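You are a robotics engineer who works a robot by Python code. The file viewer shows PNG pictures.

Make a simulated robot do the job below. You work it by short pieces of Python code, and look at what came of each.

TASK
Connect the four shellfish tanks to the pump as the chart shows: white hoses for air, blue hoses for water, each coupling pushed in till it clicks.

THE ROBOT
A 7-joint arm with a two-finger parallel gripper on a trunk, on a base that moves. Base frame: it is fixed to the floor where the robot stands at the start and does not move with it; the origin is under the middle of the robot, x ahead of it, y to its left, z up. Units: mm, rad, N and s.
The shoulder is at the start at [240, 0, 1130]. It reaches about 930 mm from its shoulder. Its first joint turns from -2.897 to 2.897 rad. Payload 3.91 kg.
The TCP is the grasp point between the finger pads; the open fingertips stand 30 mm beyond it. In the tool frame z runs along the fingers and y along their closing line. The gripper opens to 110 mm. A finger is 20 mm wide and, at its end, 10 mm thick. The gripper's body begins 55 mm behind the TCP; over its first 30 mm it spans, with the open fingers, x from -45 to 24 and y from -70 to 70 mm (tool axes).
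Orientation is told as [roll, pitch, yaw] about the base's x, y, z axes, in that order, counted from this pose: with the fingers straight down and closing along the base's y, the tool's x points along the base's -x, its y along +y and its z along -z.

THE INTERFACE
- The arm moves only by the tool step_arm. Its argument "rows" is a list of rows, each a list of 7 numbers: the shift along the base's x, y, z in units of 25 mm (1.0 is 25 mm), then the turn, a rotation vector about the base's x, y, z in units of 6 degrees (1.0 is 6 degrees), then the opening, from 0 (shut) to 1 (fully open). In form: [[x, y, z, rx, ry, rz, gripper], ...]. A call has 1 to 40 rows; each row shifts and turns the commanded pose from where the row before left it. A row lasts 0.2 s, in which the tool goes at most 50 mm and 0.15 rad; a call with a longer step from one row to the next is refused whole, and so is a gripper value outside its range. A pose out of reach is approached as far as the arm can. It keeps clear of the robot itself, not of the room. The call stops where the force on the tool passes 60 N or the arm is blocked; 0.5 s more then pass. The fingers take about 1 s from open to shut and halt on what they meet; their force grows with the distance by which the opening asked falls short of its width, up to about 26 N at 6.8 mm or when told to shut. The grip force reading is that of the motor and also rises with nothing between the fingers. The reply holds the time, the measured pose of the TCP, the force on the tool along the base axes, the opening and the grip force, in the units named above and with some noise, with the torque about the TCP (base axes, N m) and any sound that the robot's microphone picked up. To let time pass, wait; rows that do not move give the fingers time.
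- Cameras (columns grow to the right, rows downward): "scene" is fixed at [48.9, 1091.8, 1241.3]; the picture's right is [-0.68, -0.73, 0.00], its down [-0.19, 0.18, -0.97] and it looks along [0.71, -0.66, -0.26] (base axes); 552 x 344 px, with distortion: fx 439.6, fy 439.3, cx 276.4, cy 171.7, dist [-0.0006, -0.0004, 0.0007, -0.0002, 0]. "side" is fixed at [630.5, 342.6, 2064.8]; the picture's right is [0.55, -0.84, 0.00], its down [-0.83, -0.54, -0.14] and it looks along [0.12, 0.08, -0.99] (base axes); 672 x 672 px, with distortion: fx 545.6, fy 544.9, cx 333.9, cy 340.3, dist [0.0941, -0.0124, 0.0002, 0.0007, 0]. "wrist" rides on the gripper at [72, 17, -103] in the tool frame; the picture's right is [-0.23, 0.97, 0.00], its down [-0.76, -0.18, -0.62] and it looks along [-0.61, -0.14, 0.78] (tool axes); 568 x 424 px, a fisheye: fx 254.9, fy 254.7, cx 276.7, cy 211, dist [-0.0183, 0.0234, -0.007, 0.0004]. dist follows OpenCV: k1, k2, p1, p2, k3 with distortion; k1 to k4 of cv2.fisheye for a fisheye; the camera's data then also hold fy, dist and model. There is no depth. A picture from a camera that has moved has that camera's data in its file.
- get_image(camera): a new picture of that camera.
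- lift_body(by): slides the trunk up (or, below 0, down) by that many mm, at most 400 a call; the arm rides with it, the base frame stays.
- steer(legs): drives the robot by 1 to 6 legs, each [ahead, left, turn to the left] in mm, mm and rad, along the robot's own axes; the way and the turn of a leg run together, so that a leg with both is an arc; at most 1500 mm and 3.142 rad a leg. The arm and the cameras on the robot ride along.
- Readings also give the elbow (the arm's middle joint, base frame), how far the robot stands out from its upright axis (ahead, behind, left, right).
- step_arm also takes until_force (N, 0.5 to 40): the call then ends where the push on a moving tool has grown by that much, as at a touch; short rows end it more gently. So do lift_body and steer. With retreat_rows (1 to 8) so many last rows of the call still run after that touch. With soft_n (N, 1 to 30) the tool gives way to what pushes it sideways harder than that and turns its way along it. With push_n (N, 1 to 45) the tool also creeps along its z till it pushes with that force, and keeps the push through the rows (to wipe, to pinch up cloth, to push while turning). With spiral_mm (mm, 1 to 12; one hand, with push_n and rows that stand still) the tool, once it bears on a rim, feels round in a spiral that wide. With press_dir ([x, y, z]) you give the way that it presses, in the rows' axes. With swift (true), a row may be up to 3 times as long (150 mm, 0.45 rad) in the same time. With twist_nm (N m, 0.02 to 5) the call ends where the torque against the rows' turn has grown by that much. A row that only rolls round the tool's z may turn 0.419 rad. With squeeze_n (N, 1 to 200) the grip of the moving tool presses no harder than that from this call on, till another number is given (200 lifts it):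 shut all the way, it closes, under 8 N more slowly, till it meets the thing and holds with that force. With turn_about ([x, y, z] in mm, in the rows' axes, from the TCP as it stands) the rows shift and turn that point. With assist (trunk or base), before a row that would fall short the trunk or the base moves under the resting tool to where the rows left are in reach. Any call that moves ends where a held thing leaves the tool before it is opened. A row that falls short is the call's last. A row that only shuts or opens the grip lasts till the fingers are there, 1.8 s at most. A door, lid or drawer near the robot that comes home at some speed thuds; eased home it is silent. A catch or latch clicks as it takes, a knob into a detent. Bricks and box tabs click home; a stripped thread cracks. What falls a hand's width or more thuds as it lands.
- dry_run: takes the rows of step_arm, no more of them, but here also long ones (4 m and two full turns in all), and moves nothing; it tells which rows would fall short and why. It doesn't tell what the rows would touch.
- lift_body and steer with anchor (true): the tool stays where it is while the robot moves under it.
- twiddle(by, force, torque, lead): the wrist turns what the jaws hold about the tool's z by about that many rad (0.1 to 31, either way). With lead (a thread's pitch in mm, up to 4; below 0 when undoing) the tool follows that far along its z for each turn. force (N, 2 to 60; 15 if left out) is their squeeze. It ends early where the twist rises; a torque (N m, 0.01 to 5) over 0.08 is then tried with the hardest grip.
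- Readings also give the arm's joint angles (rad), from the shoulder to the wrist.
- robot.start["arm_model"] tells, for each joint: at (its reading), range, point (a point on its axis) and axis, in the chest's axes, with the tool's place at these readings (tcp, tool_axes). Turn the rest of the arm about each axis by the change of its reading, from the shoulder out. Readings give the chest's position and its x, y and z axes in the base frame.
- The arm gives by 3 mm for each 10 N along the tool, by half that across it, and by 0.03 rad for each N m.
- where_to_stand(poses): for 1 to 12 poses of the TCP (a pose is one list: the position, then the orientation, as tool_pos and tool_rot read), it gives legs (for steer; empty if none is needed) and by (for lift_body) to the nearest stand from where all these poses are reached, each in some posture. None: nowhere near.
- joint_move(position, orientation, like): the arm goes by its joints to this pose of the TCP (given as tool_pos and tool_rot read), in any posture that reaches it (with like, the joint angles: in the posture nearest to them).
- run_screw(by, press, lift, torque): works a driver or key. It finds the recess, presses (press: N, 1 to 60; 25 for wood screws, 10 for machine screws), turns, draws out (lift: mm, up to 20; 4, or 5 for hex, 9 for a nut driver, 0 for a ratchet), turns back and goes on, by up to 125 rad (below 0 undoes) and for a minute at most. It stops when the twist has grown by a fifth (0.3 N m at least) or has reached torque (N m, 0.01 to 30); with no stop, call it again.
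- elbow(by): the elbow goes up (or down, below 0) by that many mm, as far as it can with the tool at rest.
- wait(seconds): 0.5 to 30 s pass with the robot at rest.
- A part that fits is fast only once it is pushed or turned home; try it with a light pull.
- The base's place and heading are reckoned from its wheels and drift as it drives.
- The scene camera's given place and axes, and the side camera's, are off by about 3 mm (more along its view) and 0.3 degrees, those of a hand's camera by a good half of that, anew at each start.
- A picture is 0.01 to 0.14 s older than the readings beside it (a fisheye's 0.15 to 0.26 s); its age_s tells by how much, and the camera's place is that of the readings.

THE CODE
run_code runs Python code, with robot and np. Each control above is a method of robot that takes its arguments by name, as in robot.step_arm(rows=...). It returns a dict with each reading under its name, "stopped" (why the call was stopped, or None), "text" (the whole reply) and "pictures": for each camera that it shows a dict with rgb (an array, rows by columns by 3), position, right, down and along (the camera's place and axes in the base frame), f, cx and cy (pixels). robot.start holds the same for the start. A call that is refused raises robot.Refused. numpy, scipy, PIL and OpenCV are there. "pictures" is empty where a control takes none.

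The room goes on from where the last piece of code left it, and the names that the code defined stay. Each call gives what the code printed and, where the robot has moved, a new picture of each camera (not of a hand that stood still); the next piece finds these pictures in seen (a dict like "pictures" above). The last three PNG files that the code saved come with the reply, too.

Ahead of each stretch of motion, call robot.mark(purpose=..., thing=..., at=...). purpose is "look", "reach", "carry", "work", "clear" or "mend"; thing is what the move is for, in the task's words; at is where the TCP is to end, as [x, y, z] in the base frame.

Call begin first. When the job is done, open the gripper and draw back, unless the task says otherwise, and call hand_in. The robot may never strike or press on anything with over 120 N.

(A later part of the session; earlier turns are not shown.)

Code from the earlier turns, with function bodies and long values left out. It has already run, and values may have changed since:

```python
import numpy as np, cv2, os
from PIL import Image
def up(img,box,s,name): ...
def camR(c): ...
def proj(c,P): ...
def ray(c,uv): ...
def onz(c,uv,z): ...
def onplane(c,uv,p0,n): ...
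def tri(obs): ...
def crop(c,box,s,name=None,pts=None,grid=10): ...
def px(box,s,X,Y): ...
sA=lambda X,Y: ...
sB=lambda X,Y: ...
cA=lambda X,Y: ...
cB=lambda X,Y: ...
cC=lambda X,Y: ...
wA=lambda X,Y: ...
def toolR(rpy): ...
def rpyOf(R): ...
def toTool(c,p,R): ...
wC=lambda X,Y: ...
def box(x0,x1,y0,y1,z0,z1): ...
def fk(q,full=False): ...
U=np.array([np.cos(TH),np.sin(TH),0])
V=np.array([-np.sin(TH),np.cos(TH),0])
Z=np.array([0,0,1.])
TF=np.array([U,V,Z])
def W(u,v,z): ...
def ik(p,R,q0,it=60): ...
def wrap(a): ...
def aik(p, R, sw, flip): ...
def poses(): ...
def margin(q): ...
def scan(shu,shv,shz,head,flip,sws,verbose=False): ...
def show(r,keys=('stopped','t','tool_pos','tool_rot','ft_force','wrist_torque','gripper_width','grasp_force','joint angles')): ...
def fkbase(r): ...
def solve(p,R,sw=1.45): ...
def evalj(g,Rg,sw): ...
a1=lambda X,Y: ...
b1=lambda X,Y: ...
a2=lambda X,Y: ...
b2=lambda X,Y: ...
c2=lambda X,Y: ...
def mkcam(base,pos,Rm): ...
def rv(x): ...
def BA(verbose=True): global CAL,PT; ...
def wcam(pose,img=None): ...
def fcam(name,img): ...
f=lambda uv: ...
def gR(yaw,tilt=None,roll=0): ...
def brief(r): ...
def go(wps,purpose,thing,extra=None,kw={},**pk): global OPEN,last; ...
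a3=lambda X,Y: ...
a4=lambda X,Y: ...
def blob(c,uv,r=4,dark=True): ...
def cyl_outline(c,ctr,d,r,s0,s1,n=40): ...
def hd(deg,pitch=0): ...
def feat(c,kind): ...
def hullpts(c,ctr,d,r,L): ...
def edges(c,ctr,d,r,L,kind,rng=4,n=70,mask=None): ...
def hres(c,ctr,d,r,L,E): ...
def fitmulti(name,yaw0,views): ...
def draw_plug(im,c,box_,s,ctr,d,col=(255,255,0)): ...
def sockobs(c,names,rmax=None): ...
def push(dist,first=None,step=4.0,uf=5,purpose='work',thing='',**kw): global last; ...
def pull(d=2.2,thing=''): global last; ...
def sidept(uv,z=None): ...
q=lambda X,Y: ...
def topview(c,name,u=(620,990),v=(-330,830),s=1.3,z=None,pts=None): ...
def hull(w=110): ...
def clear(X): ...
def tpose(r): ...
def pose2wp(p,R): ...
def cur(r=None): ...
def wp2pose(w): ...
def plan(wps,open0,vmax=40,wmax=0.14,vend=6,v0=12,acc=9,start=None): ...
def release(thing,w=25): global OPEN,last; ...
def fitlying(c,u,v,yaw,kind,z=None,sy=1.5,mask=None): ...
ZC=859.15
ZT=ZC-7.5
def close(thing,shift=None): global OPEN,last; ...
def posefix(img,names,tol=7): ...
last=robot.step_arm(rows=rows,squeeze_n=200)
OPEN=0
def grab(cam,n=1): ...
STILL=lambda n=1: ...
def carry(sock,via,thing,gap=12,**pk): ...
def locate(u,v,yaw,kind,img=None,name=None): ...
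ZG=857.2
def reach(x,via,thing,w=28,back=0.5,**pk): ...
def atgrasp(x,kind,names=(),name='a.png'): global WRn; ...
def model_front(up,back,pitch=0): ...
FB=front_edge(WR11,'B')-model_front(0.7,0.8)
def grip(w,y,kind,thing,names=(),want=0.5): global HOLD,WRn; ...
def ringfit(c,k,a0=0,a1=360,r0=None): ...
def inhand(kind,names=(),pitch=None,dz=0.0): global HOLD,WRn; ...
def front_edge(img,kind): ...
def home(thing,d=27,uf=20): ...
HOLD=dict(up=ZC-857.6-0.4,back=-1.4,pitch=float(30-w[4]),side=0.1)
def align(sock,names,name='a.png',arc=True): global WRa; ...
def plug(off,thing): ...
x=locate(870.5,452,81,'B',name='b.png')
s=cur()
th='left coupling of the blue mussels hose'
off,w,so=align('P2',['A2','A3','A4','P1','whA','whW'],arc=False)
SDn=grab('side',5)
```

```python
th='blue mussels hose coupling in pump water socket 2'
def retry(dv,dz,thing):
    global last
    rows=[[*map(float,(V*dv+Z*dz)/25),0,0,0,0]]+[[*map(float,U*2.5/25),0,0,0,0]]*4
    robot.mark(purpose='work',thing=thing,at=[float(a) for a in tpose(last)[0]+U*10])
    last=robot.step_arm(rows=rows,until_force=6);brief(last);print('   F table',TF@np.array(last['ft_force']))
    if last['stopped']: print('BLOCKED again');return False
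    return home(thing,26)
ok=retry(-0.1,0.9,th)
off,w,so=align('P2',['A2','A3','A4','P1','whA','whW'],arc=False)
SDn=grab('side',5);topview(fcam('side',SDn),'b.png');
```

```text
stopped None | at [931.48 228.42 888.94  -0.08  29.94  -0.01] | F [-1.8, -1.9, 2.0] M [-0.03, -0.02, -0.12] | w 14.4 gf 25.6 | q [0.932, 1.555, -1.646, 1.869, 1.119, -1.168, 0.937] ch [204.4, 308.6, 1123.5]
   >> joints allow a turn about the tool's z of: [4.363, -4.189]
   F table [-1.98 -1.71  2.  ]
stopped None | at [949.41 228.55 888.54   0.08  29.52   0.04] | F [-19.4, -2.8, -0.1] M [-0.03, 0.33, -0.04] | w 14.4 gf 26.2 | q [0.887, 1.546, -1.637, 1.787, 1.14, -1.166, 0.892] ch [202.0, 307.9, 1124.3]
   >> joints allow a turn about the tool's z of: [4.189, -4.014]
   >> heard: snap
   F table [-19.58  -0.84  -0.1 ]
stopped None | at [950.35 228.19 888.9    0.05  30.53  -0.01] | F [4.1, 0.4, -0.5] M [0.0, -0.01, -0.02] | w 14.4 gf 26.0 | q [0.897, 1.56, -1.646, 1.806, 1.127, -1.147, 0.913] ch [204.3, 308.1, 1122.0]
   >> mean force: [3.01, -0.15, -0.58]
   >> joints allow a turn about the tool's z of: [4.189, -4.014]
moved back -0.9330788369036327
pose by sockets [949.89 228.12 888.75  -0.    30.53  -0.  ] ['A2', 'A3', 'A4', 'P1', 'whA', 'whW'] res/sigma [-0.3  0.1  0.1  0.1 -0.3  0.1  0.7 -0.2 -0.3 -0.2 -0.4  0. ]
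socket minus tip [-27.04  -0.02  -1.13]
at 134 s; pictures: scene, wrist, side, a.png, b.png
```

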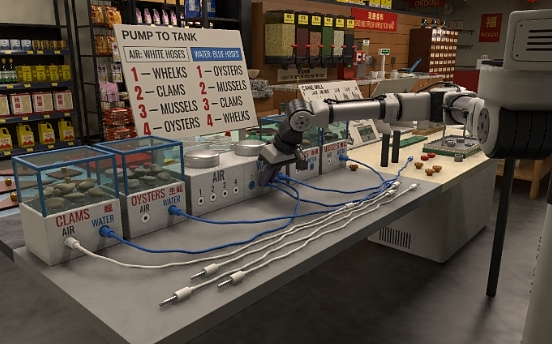

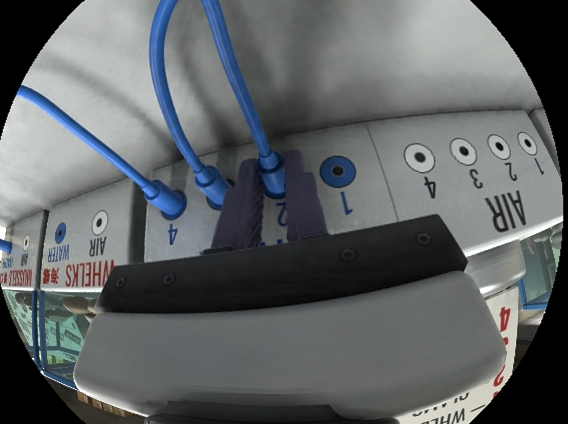

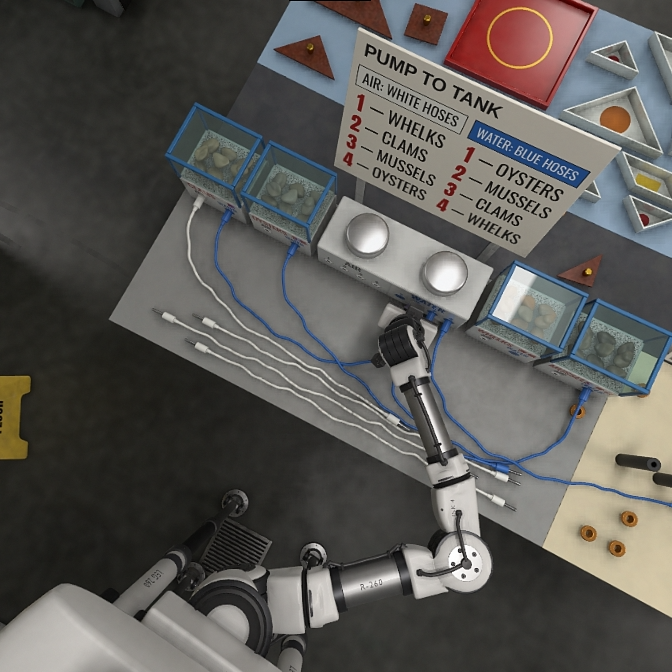

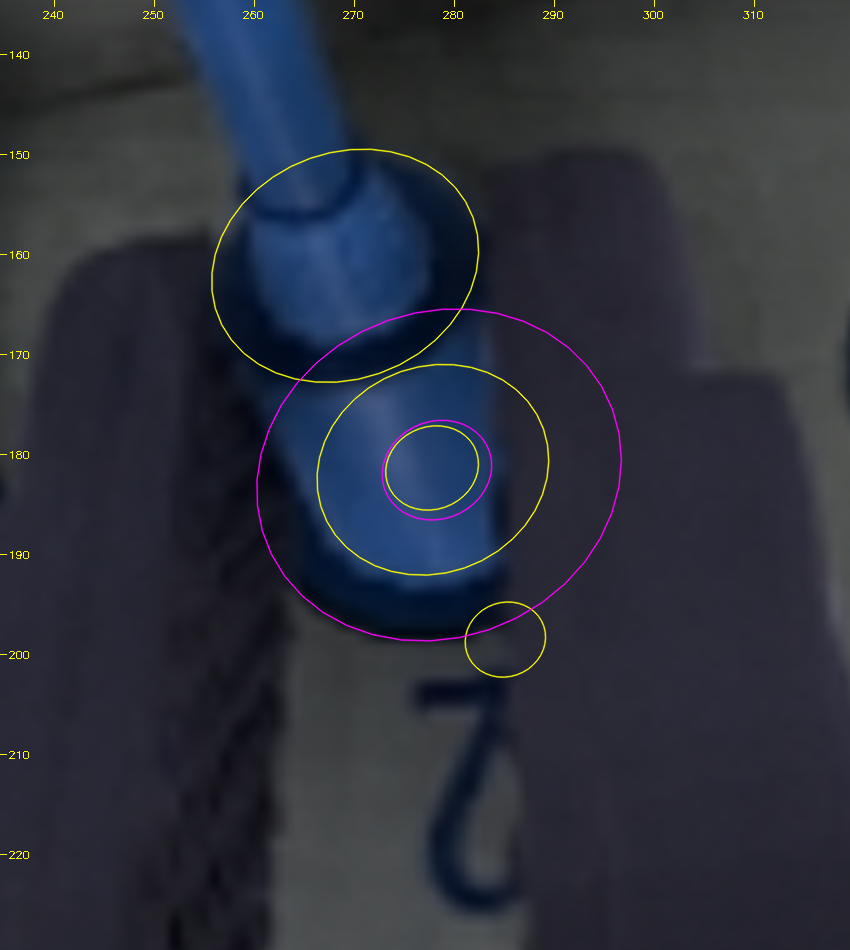

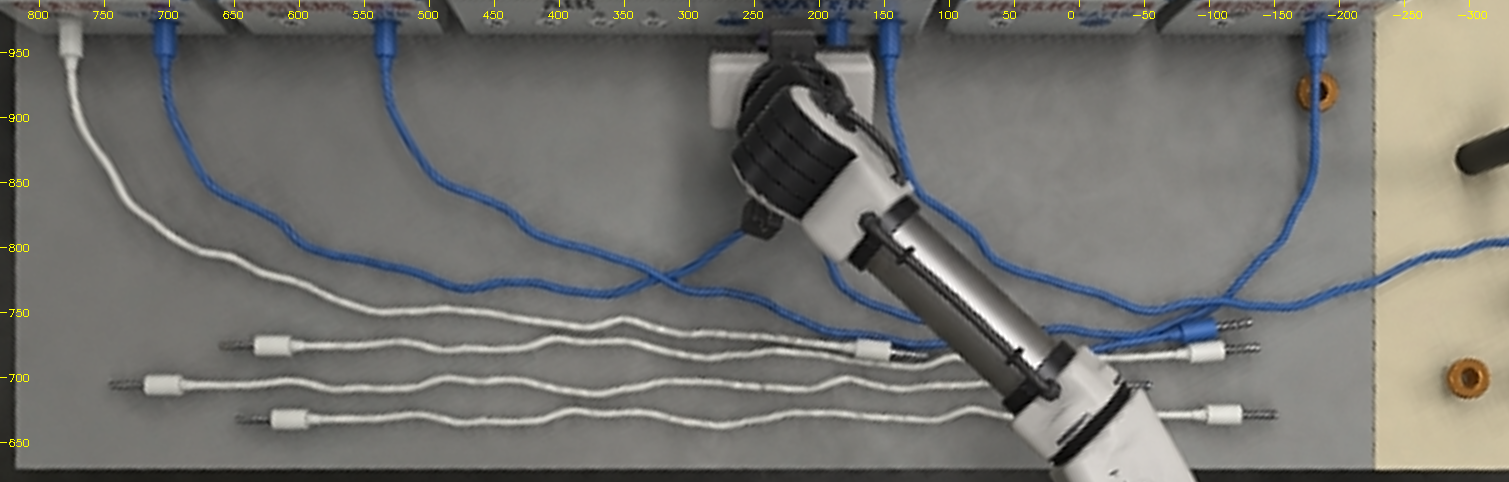

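```python
def plug(off,thing):
    first=V*off[1]+Z*off[2]
    r=push(off[0]+9,first=first,uf=10,step=3.5,thing=thing)
    if r['stopped']: print('BLOCKED at entry');return False
    return home(thing,25)
def reach(x,via,thing,w=28,back=0.5,**pk):
    d=np.array([np.cos(np.radians(x[2])),np.sin(np.radians(x[2]))]);g=x[:2]+d*back
    wps=via+[[g[0],g[1],ZG+22,x[2],30,w],[g[0],g[1],ZG+0.6,x[2],30,w]]
    rows,X=plan(wps,OPEN,vend=3);t=robot.dry_run(rows=rows)['text']
    if 'every row' not in t: print(t);return None
    return go(wps,'reach',thing,vend=3,extra=[[0,0,0,0,0,0,w/110]]*2,**pk)
x=locate(724,619,90,'W',name='b.png')
release('blue mussels hose coupling in pump water socket 2',23)
s=cur();th='left coupling of the white whelks hose'
r=reach(x,[[s[0]-14,s[1],s[2]+30,0,30,23],[880,310,945,20,30,25],[745,575,915,82,30,25]],th,w=25)
w,y=atgrasp(x,'W',['oyA'])
```

```text
side fit [724.36 619.19  90.07] 53
stopped None | at [948.02 228.57 888.83   0.11  30.58   0.09] | F [0.4, -0.5, -0.1] M [0.0, -0.01, -0.04] | w 22.7 gf 0.0 | q [0.902, 1.559, -1.646, 1.815, 1.126, -1.148, 0.916] ch [203.8, 308.1, 1122.1]
   >> mean force: [2.82, 0.49, -0.39]
   >> joints allow a turn about the tool's z of: [4.189, -4.014]
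20 rows, clearance (9.7, 1.2)
stopped None | at [725.5  619.38 857.85  89.94  29.75  -0.26] | F [1.1, 0.9, -0.3] M [-0.06, 0.03, -0.01] | w 24.9 gf 0.0 | q [0.365, 1.443, -1.674, 1.967, 1.443, -1.007, -0.068] ch [204.3, 307.7, 1131.6]
   >> mean force: [0.03, 0.36, 0.08]
   >> joints allow a turn about the tool's z of: [3.142, -2.793]
[('oyA', [-0.3, 1.0])]
pose by sockets [725.36 619.45 857.12  89.94  29.75  -0.24] res [ 0.08 -0.17]
fit [725.34 618.42  90.48] rms 0.49 45
coupling ahead -1.0 left 0.0, grip z 857.1
at 139 s; pictures: scene, wrist, side, b.png, a.png
```

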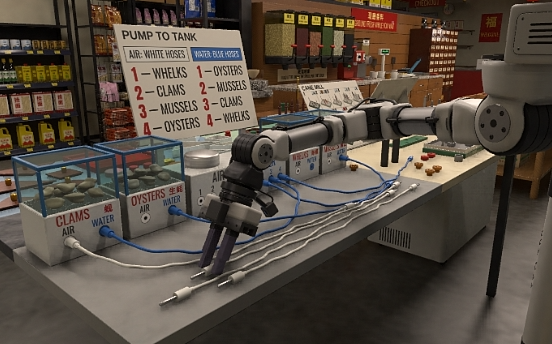

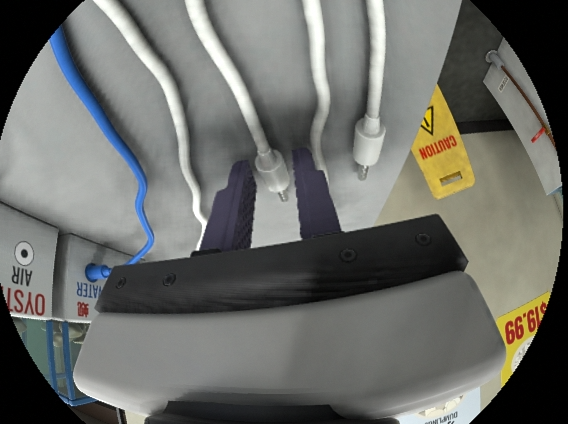

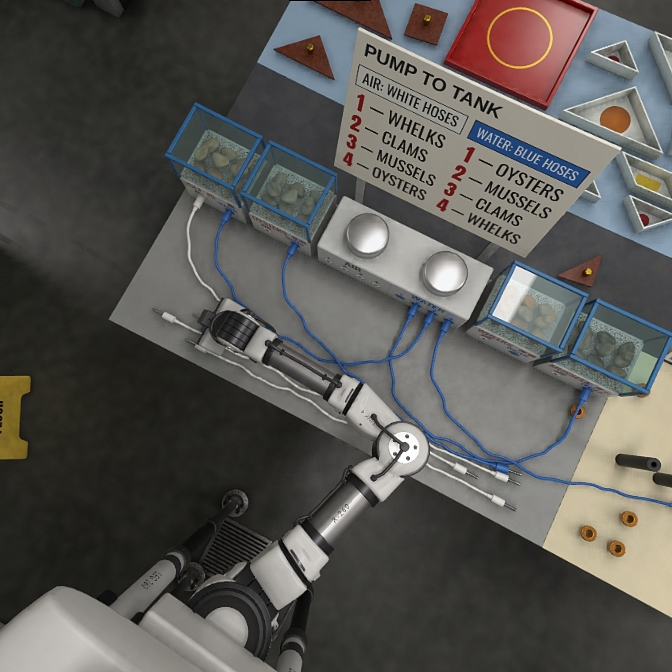

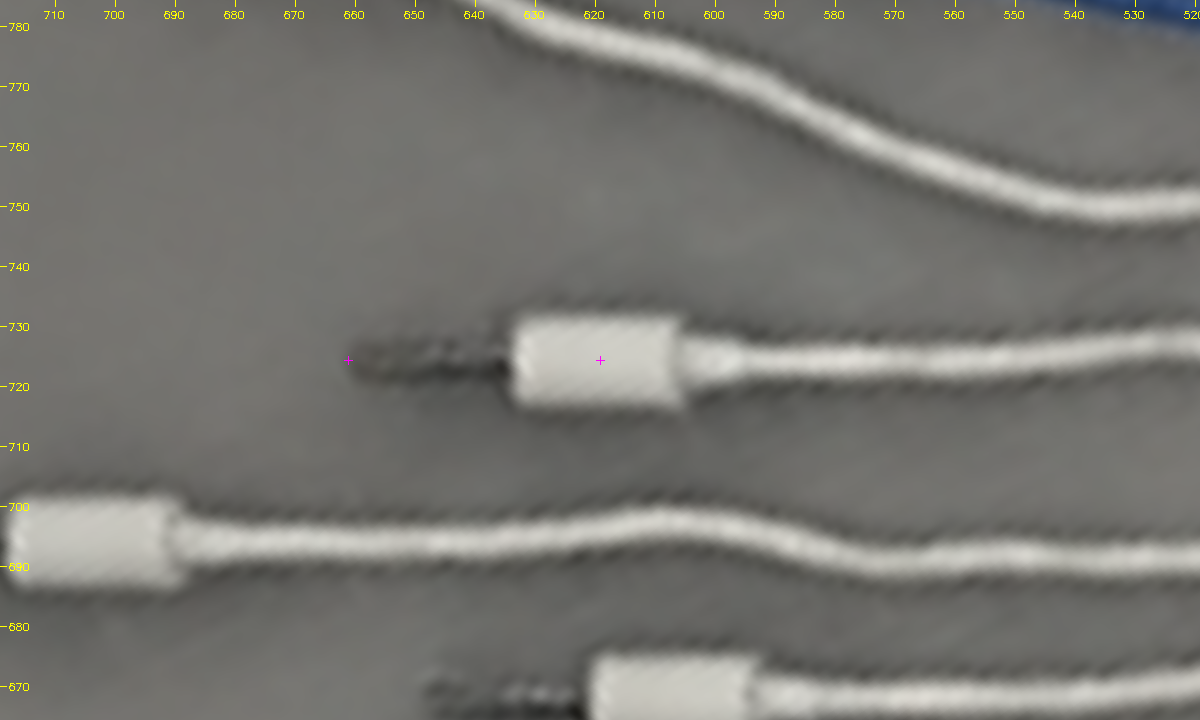

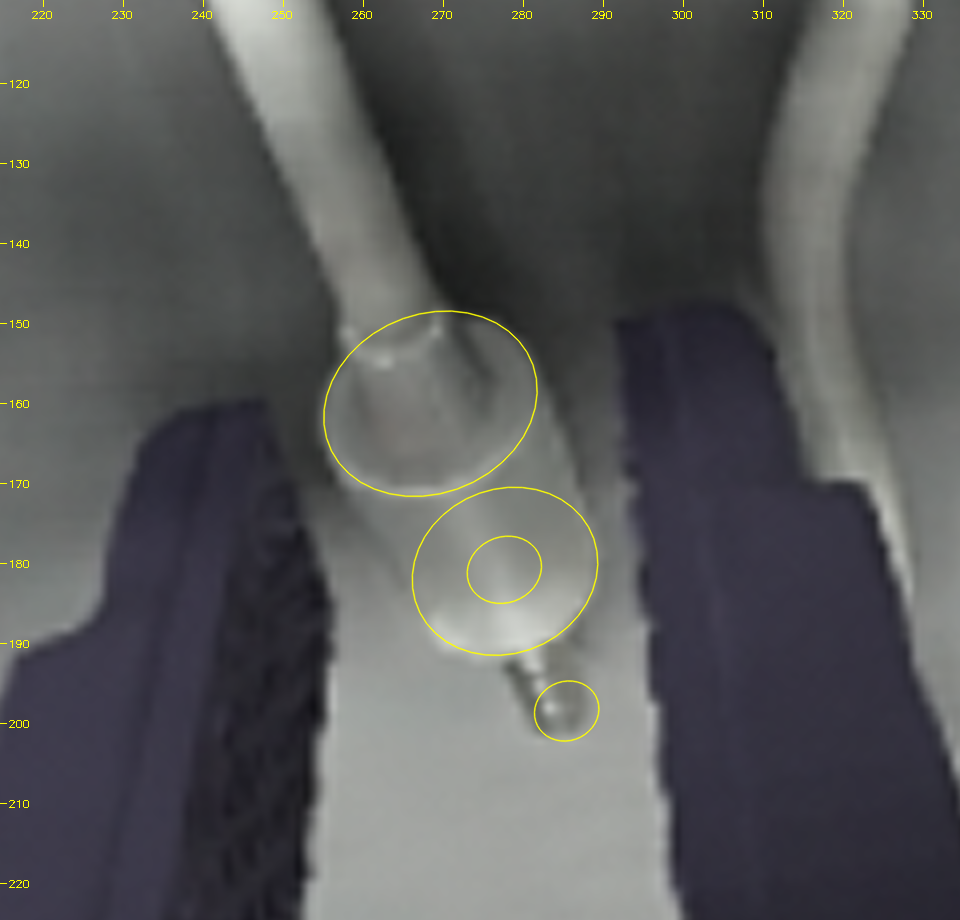

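```python
def reback(img,kind):
    f=front_edge(img,kind);bs=np.linspace(-10,10,41)
    HOLD['back']=float(np.interp(-(f-FB-0.4),[-model_front(HOLD['up'],b,HOLD['pitch']) for b in bs],bs));print('front',f,HOLD)
close(th)
assert 13.5<last['gripper_width']<15.6
w=cur();HOLD=dict(up=ZC-857.5-0.5,back=-0.5,pitch=float(30-w[4]),side=0.1)
r=carry('A1',[[730,615,890,86,30,0],[820,520,925,45,30,0]],'white whelks hose to pump air socket 1')
reback(grab('wrist',2),'W')
off,w,so=align('A1',['oyA','A2','A3','A4','P1'])
SDn=grab('side',4);topview(fcam('side',SDn),'b.png');
```

```text
stopped None | at [725.51 619.42 857.85  89.94  29.75  -0.26] | F [0.4, 0.0, -0.6] M [0.0, -0.02, 0.04] | w 14.3 gf 25.6 | q [0.365, 1.443, -1.674, 1.967, 1.443, -1.007, -0.068] ch [204.3, 307.7, 1131.6]
   >> mean force: [0.1, -0.04, -0.24]
   >> joints allow a turn about the tool's z of: [3.142, -2.793]
18 rows, clearance (47.7, 1.2)
stopped None | at [909.95 443.43 888.84   0.28  29.76   0.35] | F [1.6, 0.6, 0.1] M [0.06, 0.0, 0.03] | w 14.3 gf 25.9 | q [0.478, 1.543, -1.656, 1.847, 1.016, -1.349, 1.342] ch [204.8, 308.8, 1132.9]
   >> joints allow a turn about the tool's z of: [3.665, -4.538]
front 191.09529134888533 {'up': 1.1499999999999773, 'back': 0.9436289086730916, 'pitch': 0.2533564927742269, 'side': 0.1}
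arc [-0.35  0.2 ] 21 0.16
pose by sockets [909.48 442.85 888.47   0.24  29.75   0.34] ['oyA', 'A3', 'A4', 'P1', 'A1'] res/sigma [-0.6  0.5 -0.5  0.3 -0.7  0.2 -0.   0.   0.3 -0.5]
socket minus tip [13.95  0.22  0.36]
at 144 s; pictures: scene, wrist, side, a.png, b.png
```

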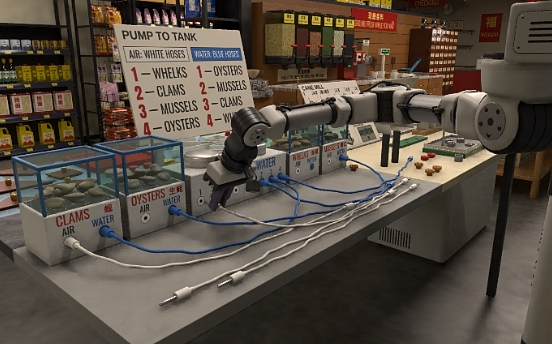

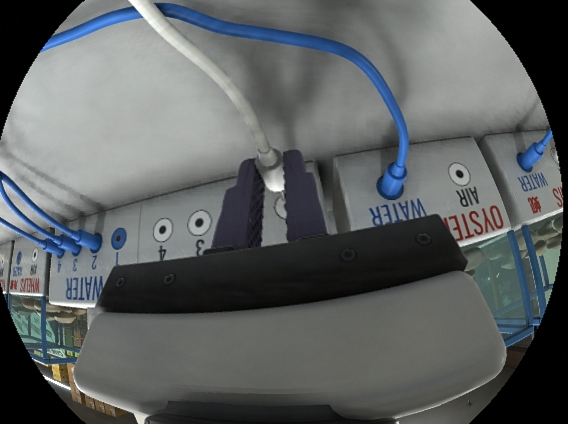

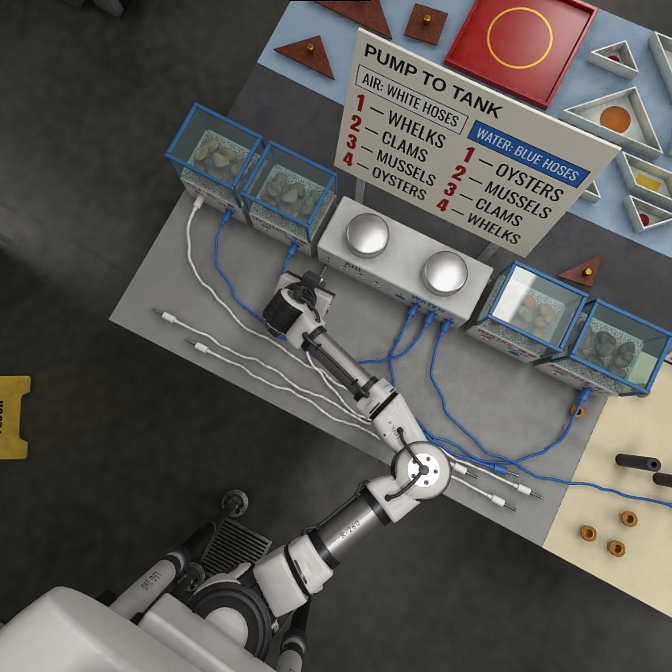

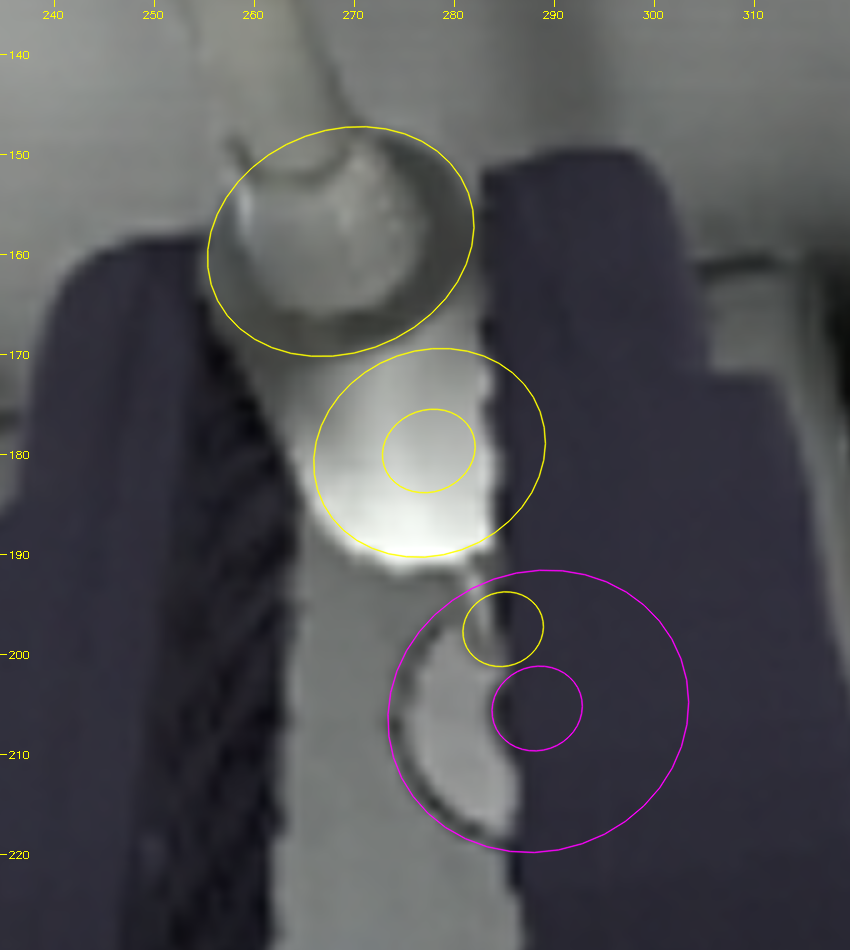

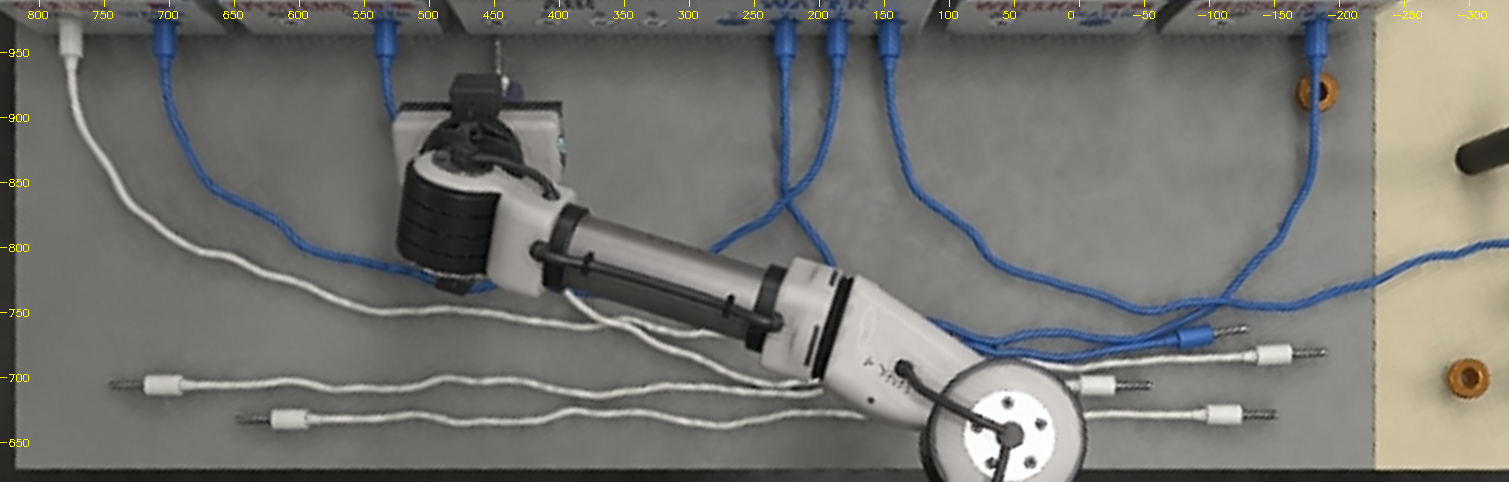

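```python
off[2]+=0.2
ok=plug(off,'white whelks hose coupling in pump air socket 1')
off,w,so=align('A1',['oyA','A3','A4','P1'],arc=False)
SDn=grab('side',5);topview(fcam('side',SDn),'b.png');
crop(grab('scene',5),(280,165,430,245),10,'c.png');
```

```text
stopped None | at [932.44 443.76 889.11   0.22  29.7    0.37] | F [-1.3, -0.7, -0.2] M [0.0, 0.05, -0.01] | w 14.3 gf 26.3 | q [0.452, 1.534, -1.646, 1.763, 1.026, -1.33, 1.288] ch [204.6, 308.8, 1132.9]
   >> joints allow a turn about the tool's z of: [3.665, -4.538]
   F table [-1.36 -0.57 -0.2 ]
stopped None | at [952.28 443.08 888.09   0.28  28.83   0.36] | F [-14.5, -3.5, -2.2] M [-0.03, 0.32, -0.07] | w 14.3 gf 26.0 | q [0.421, 1.546, -1.644, 1.676, 1.068, -1.306, 1.234] ch [204.2, 307.9, 1129.3]
   >> joints allow a turn about the tool's z of: [3.491, -4.363]
   >> heard: snap
   F table [-14.78  -2.03  -2.2 ]
stopped None | at [952.07 443.19 888.9    0.23  29.92   0.42] | F [2.2, 0.5, 0.8] M [-0.01, 0.0, 0.0] | w 14.3 gf 26.3 | q [0.428, 1.545, -1.646, 1.693, 1.044, -1.302, 1.25] ch [204.2, 308.5, 1130.3]
   >> mean force: [2.84, 0.87, -0.1]
   >> joints allow a turn about the tool's z of: [3.491, -4.363]
moved back 0.20579547278748578
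pose by sockets [952.02 443.43 889.17   0.24  29.92   0.42] ['oyA', 'A3', 'A4', 'P1'] res/sigma [ 0.2  0.   0.2  0.1 -0.3  0.1  0.2 -0.2]
socket minus tip [-28.59  -0.36  -0.46]
at 149 s; pictures: scene, wrist, side, a.png, b.png, c.png
```

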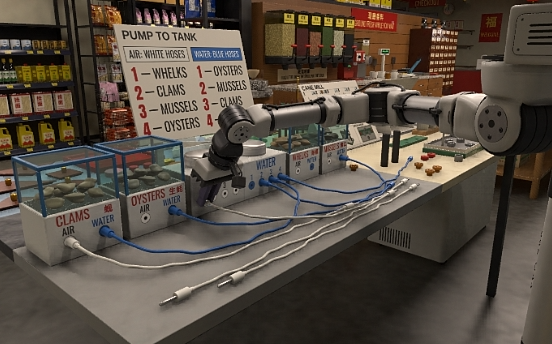

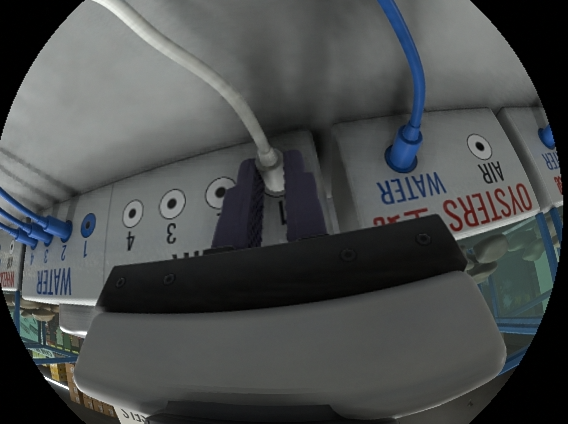

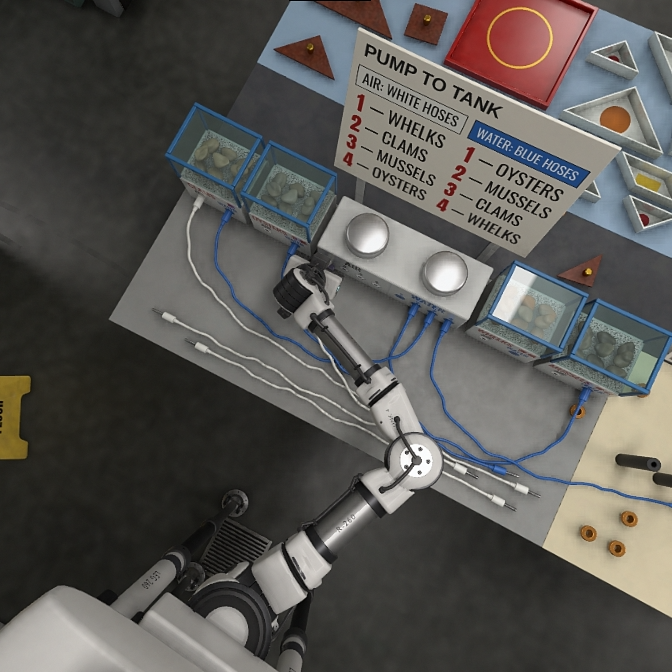

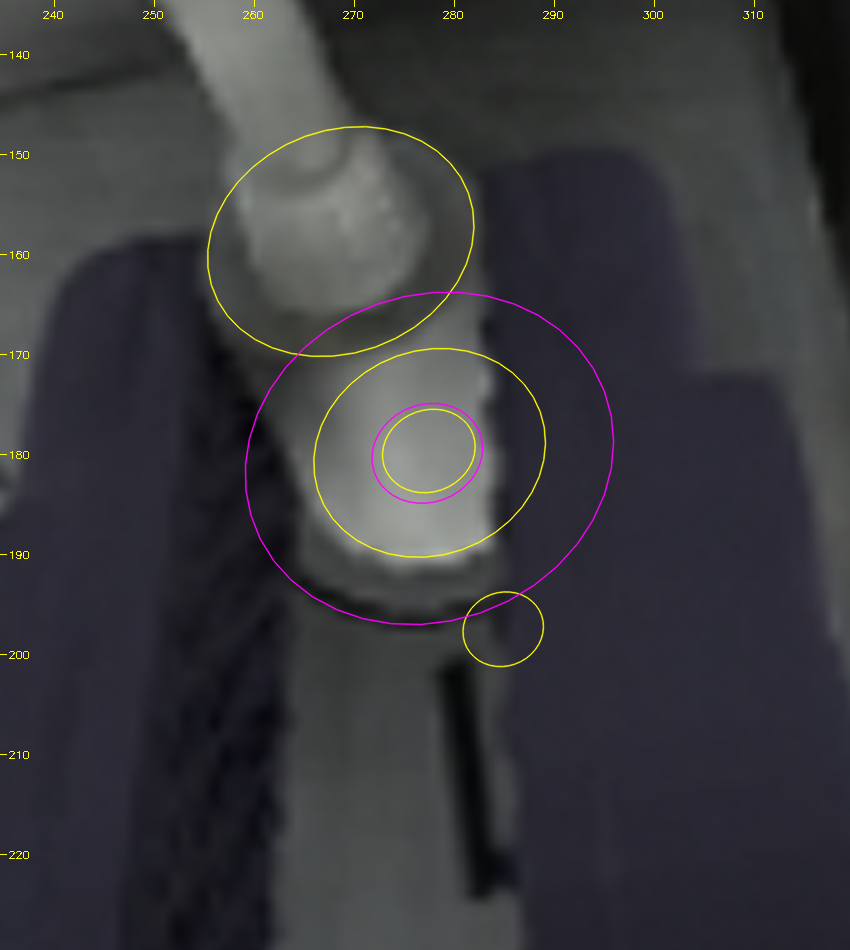

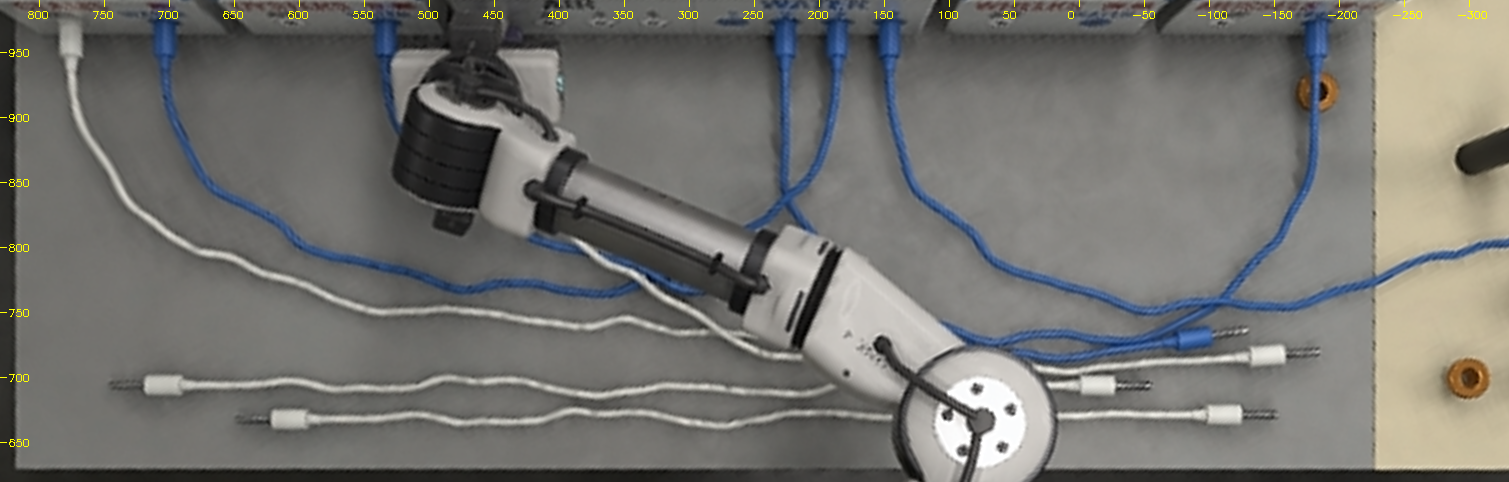

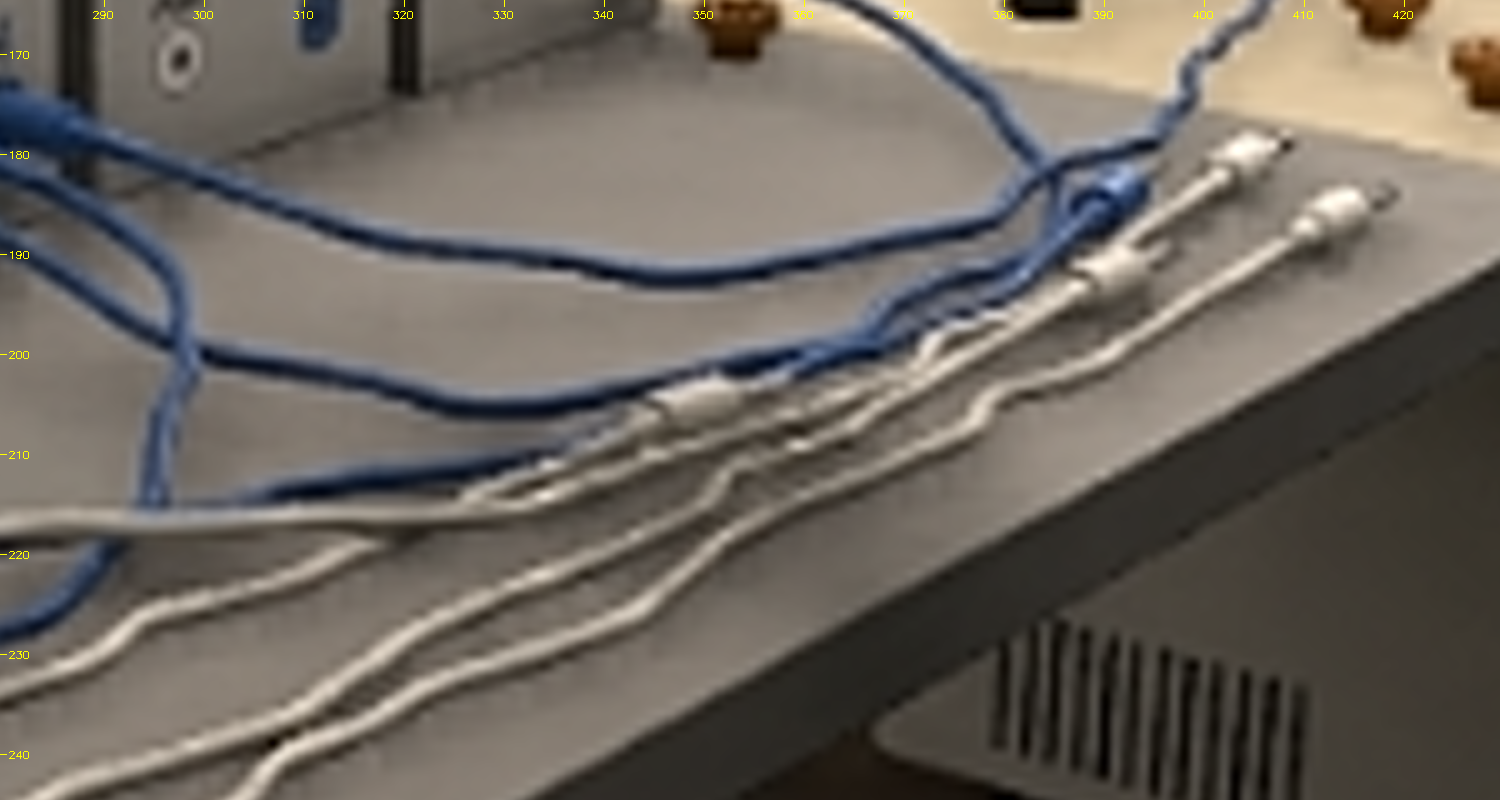

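```python
release('white whelks hose coupling in pump air socket 1',23)
s=cur();th='free coupling of the white clams hose'
wps=[[s[0]-14,s[1],s[2]+30,0,30,22],[860,370,945,-28,30,21],[735,180,905,-92,30,21],[722,157,882,-98,30,21]]
rows,X=plan(wps,OPEN,vend=4);print(len(rows),clear(X),robot.dry_run(rows=rows)['text'])
r=go(wps,'reach',th,vend=4,extra=[[0,0,0,0,0,0,21/110]]*2)
WRn=grab('wrist',3);pp=posefix(WRn,['whA','whW','muA','P1'],5);c=wcam(pp,WRn)
bx=(205,50,345,200);im=crop(c,bx,7);draw_plug(im,c,bx,7,W(722,158,ZC),hd(-98));Image.fromarray(im).save('a.png')
topview(c,'b.png',u=(670,770),v=(100,260),s=8,z=ZT+3);
```

```text
stopped None | at [950.89 443.64 889.79   0.28  30.06   0.4 ] | F [0.4, -0.4, 0.8] M [0.01, 0.02, 0.06] | w 23.7 gf 0.0 | q [0.429, 1.545, -1.646, 1.698, 1.042, -1.304, 1.253] ch [203.9, 308.5, 1130.3]
   >> mean force: [1.87, 0.46, -0.02]
   >> joints allow a turn about the tool's z of: [3.491, -4.363]
18 (6.7, 25.4) every row is in reach
20 rows, clearance (6.7, 25.4)
stopped None | at [722.87 156.86 881.66 -98.04  29.6   -0.02] | F [-0.1, 0.9, -1.1] M [-0.01, 0.0, 0.0] | w 21.0 gf 0.1 | q [0.939, 1.782, -1.82, 2.14, 1.44, -1.735, 2.793] ch [204.0, 308.5, 1129.8]
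   >> mean force: [0.17, 0.14, -0.19]
   >> joints allow a turn about the tool's z of: [0.175, -5.76]
[('whA', [0.5, -0.2]), ('whW', [0.4, -0.3]), ('muA', [0.1, -0.2])]
pose by sockets [722.56 156.57 881.68 -98.05  29.61  -0.02] res [-0.18 -0.06 -0.06  0.1   0.13  0.08]
at 154 s; pictures: scene, wrist, side, a.png, b.png
```

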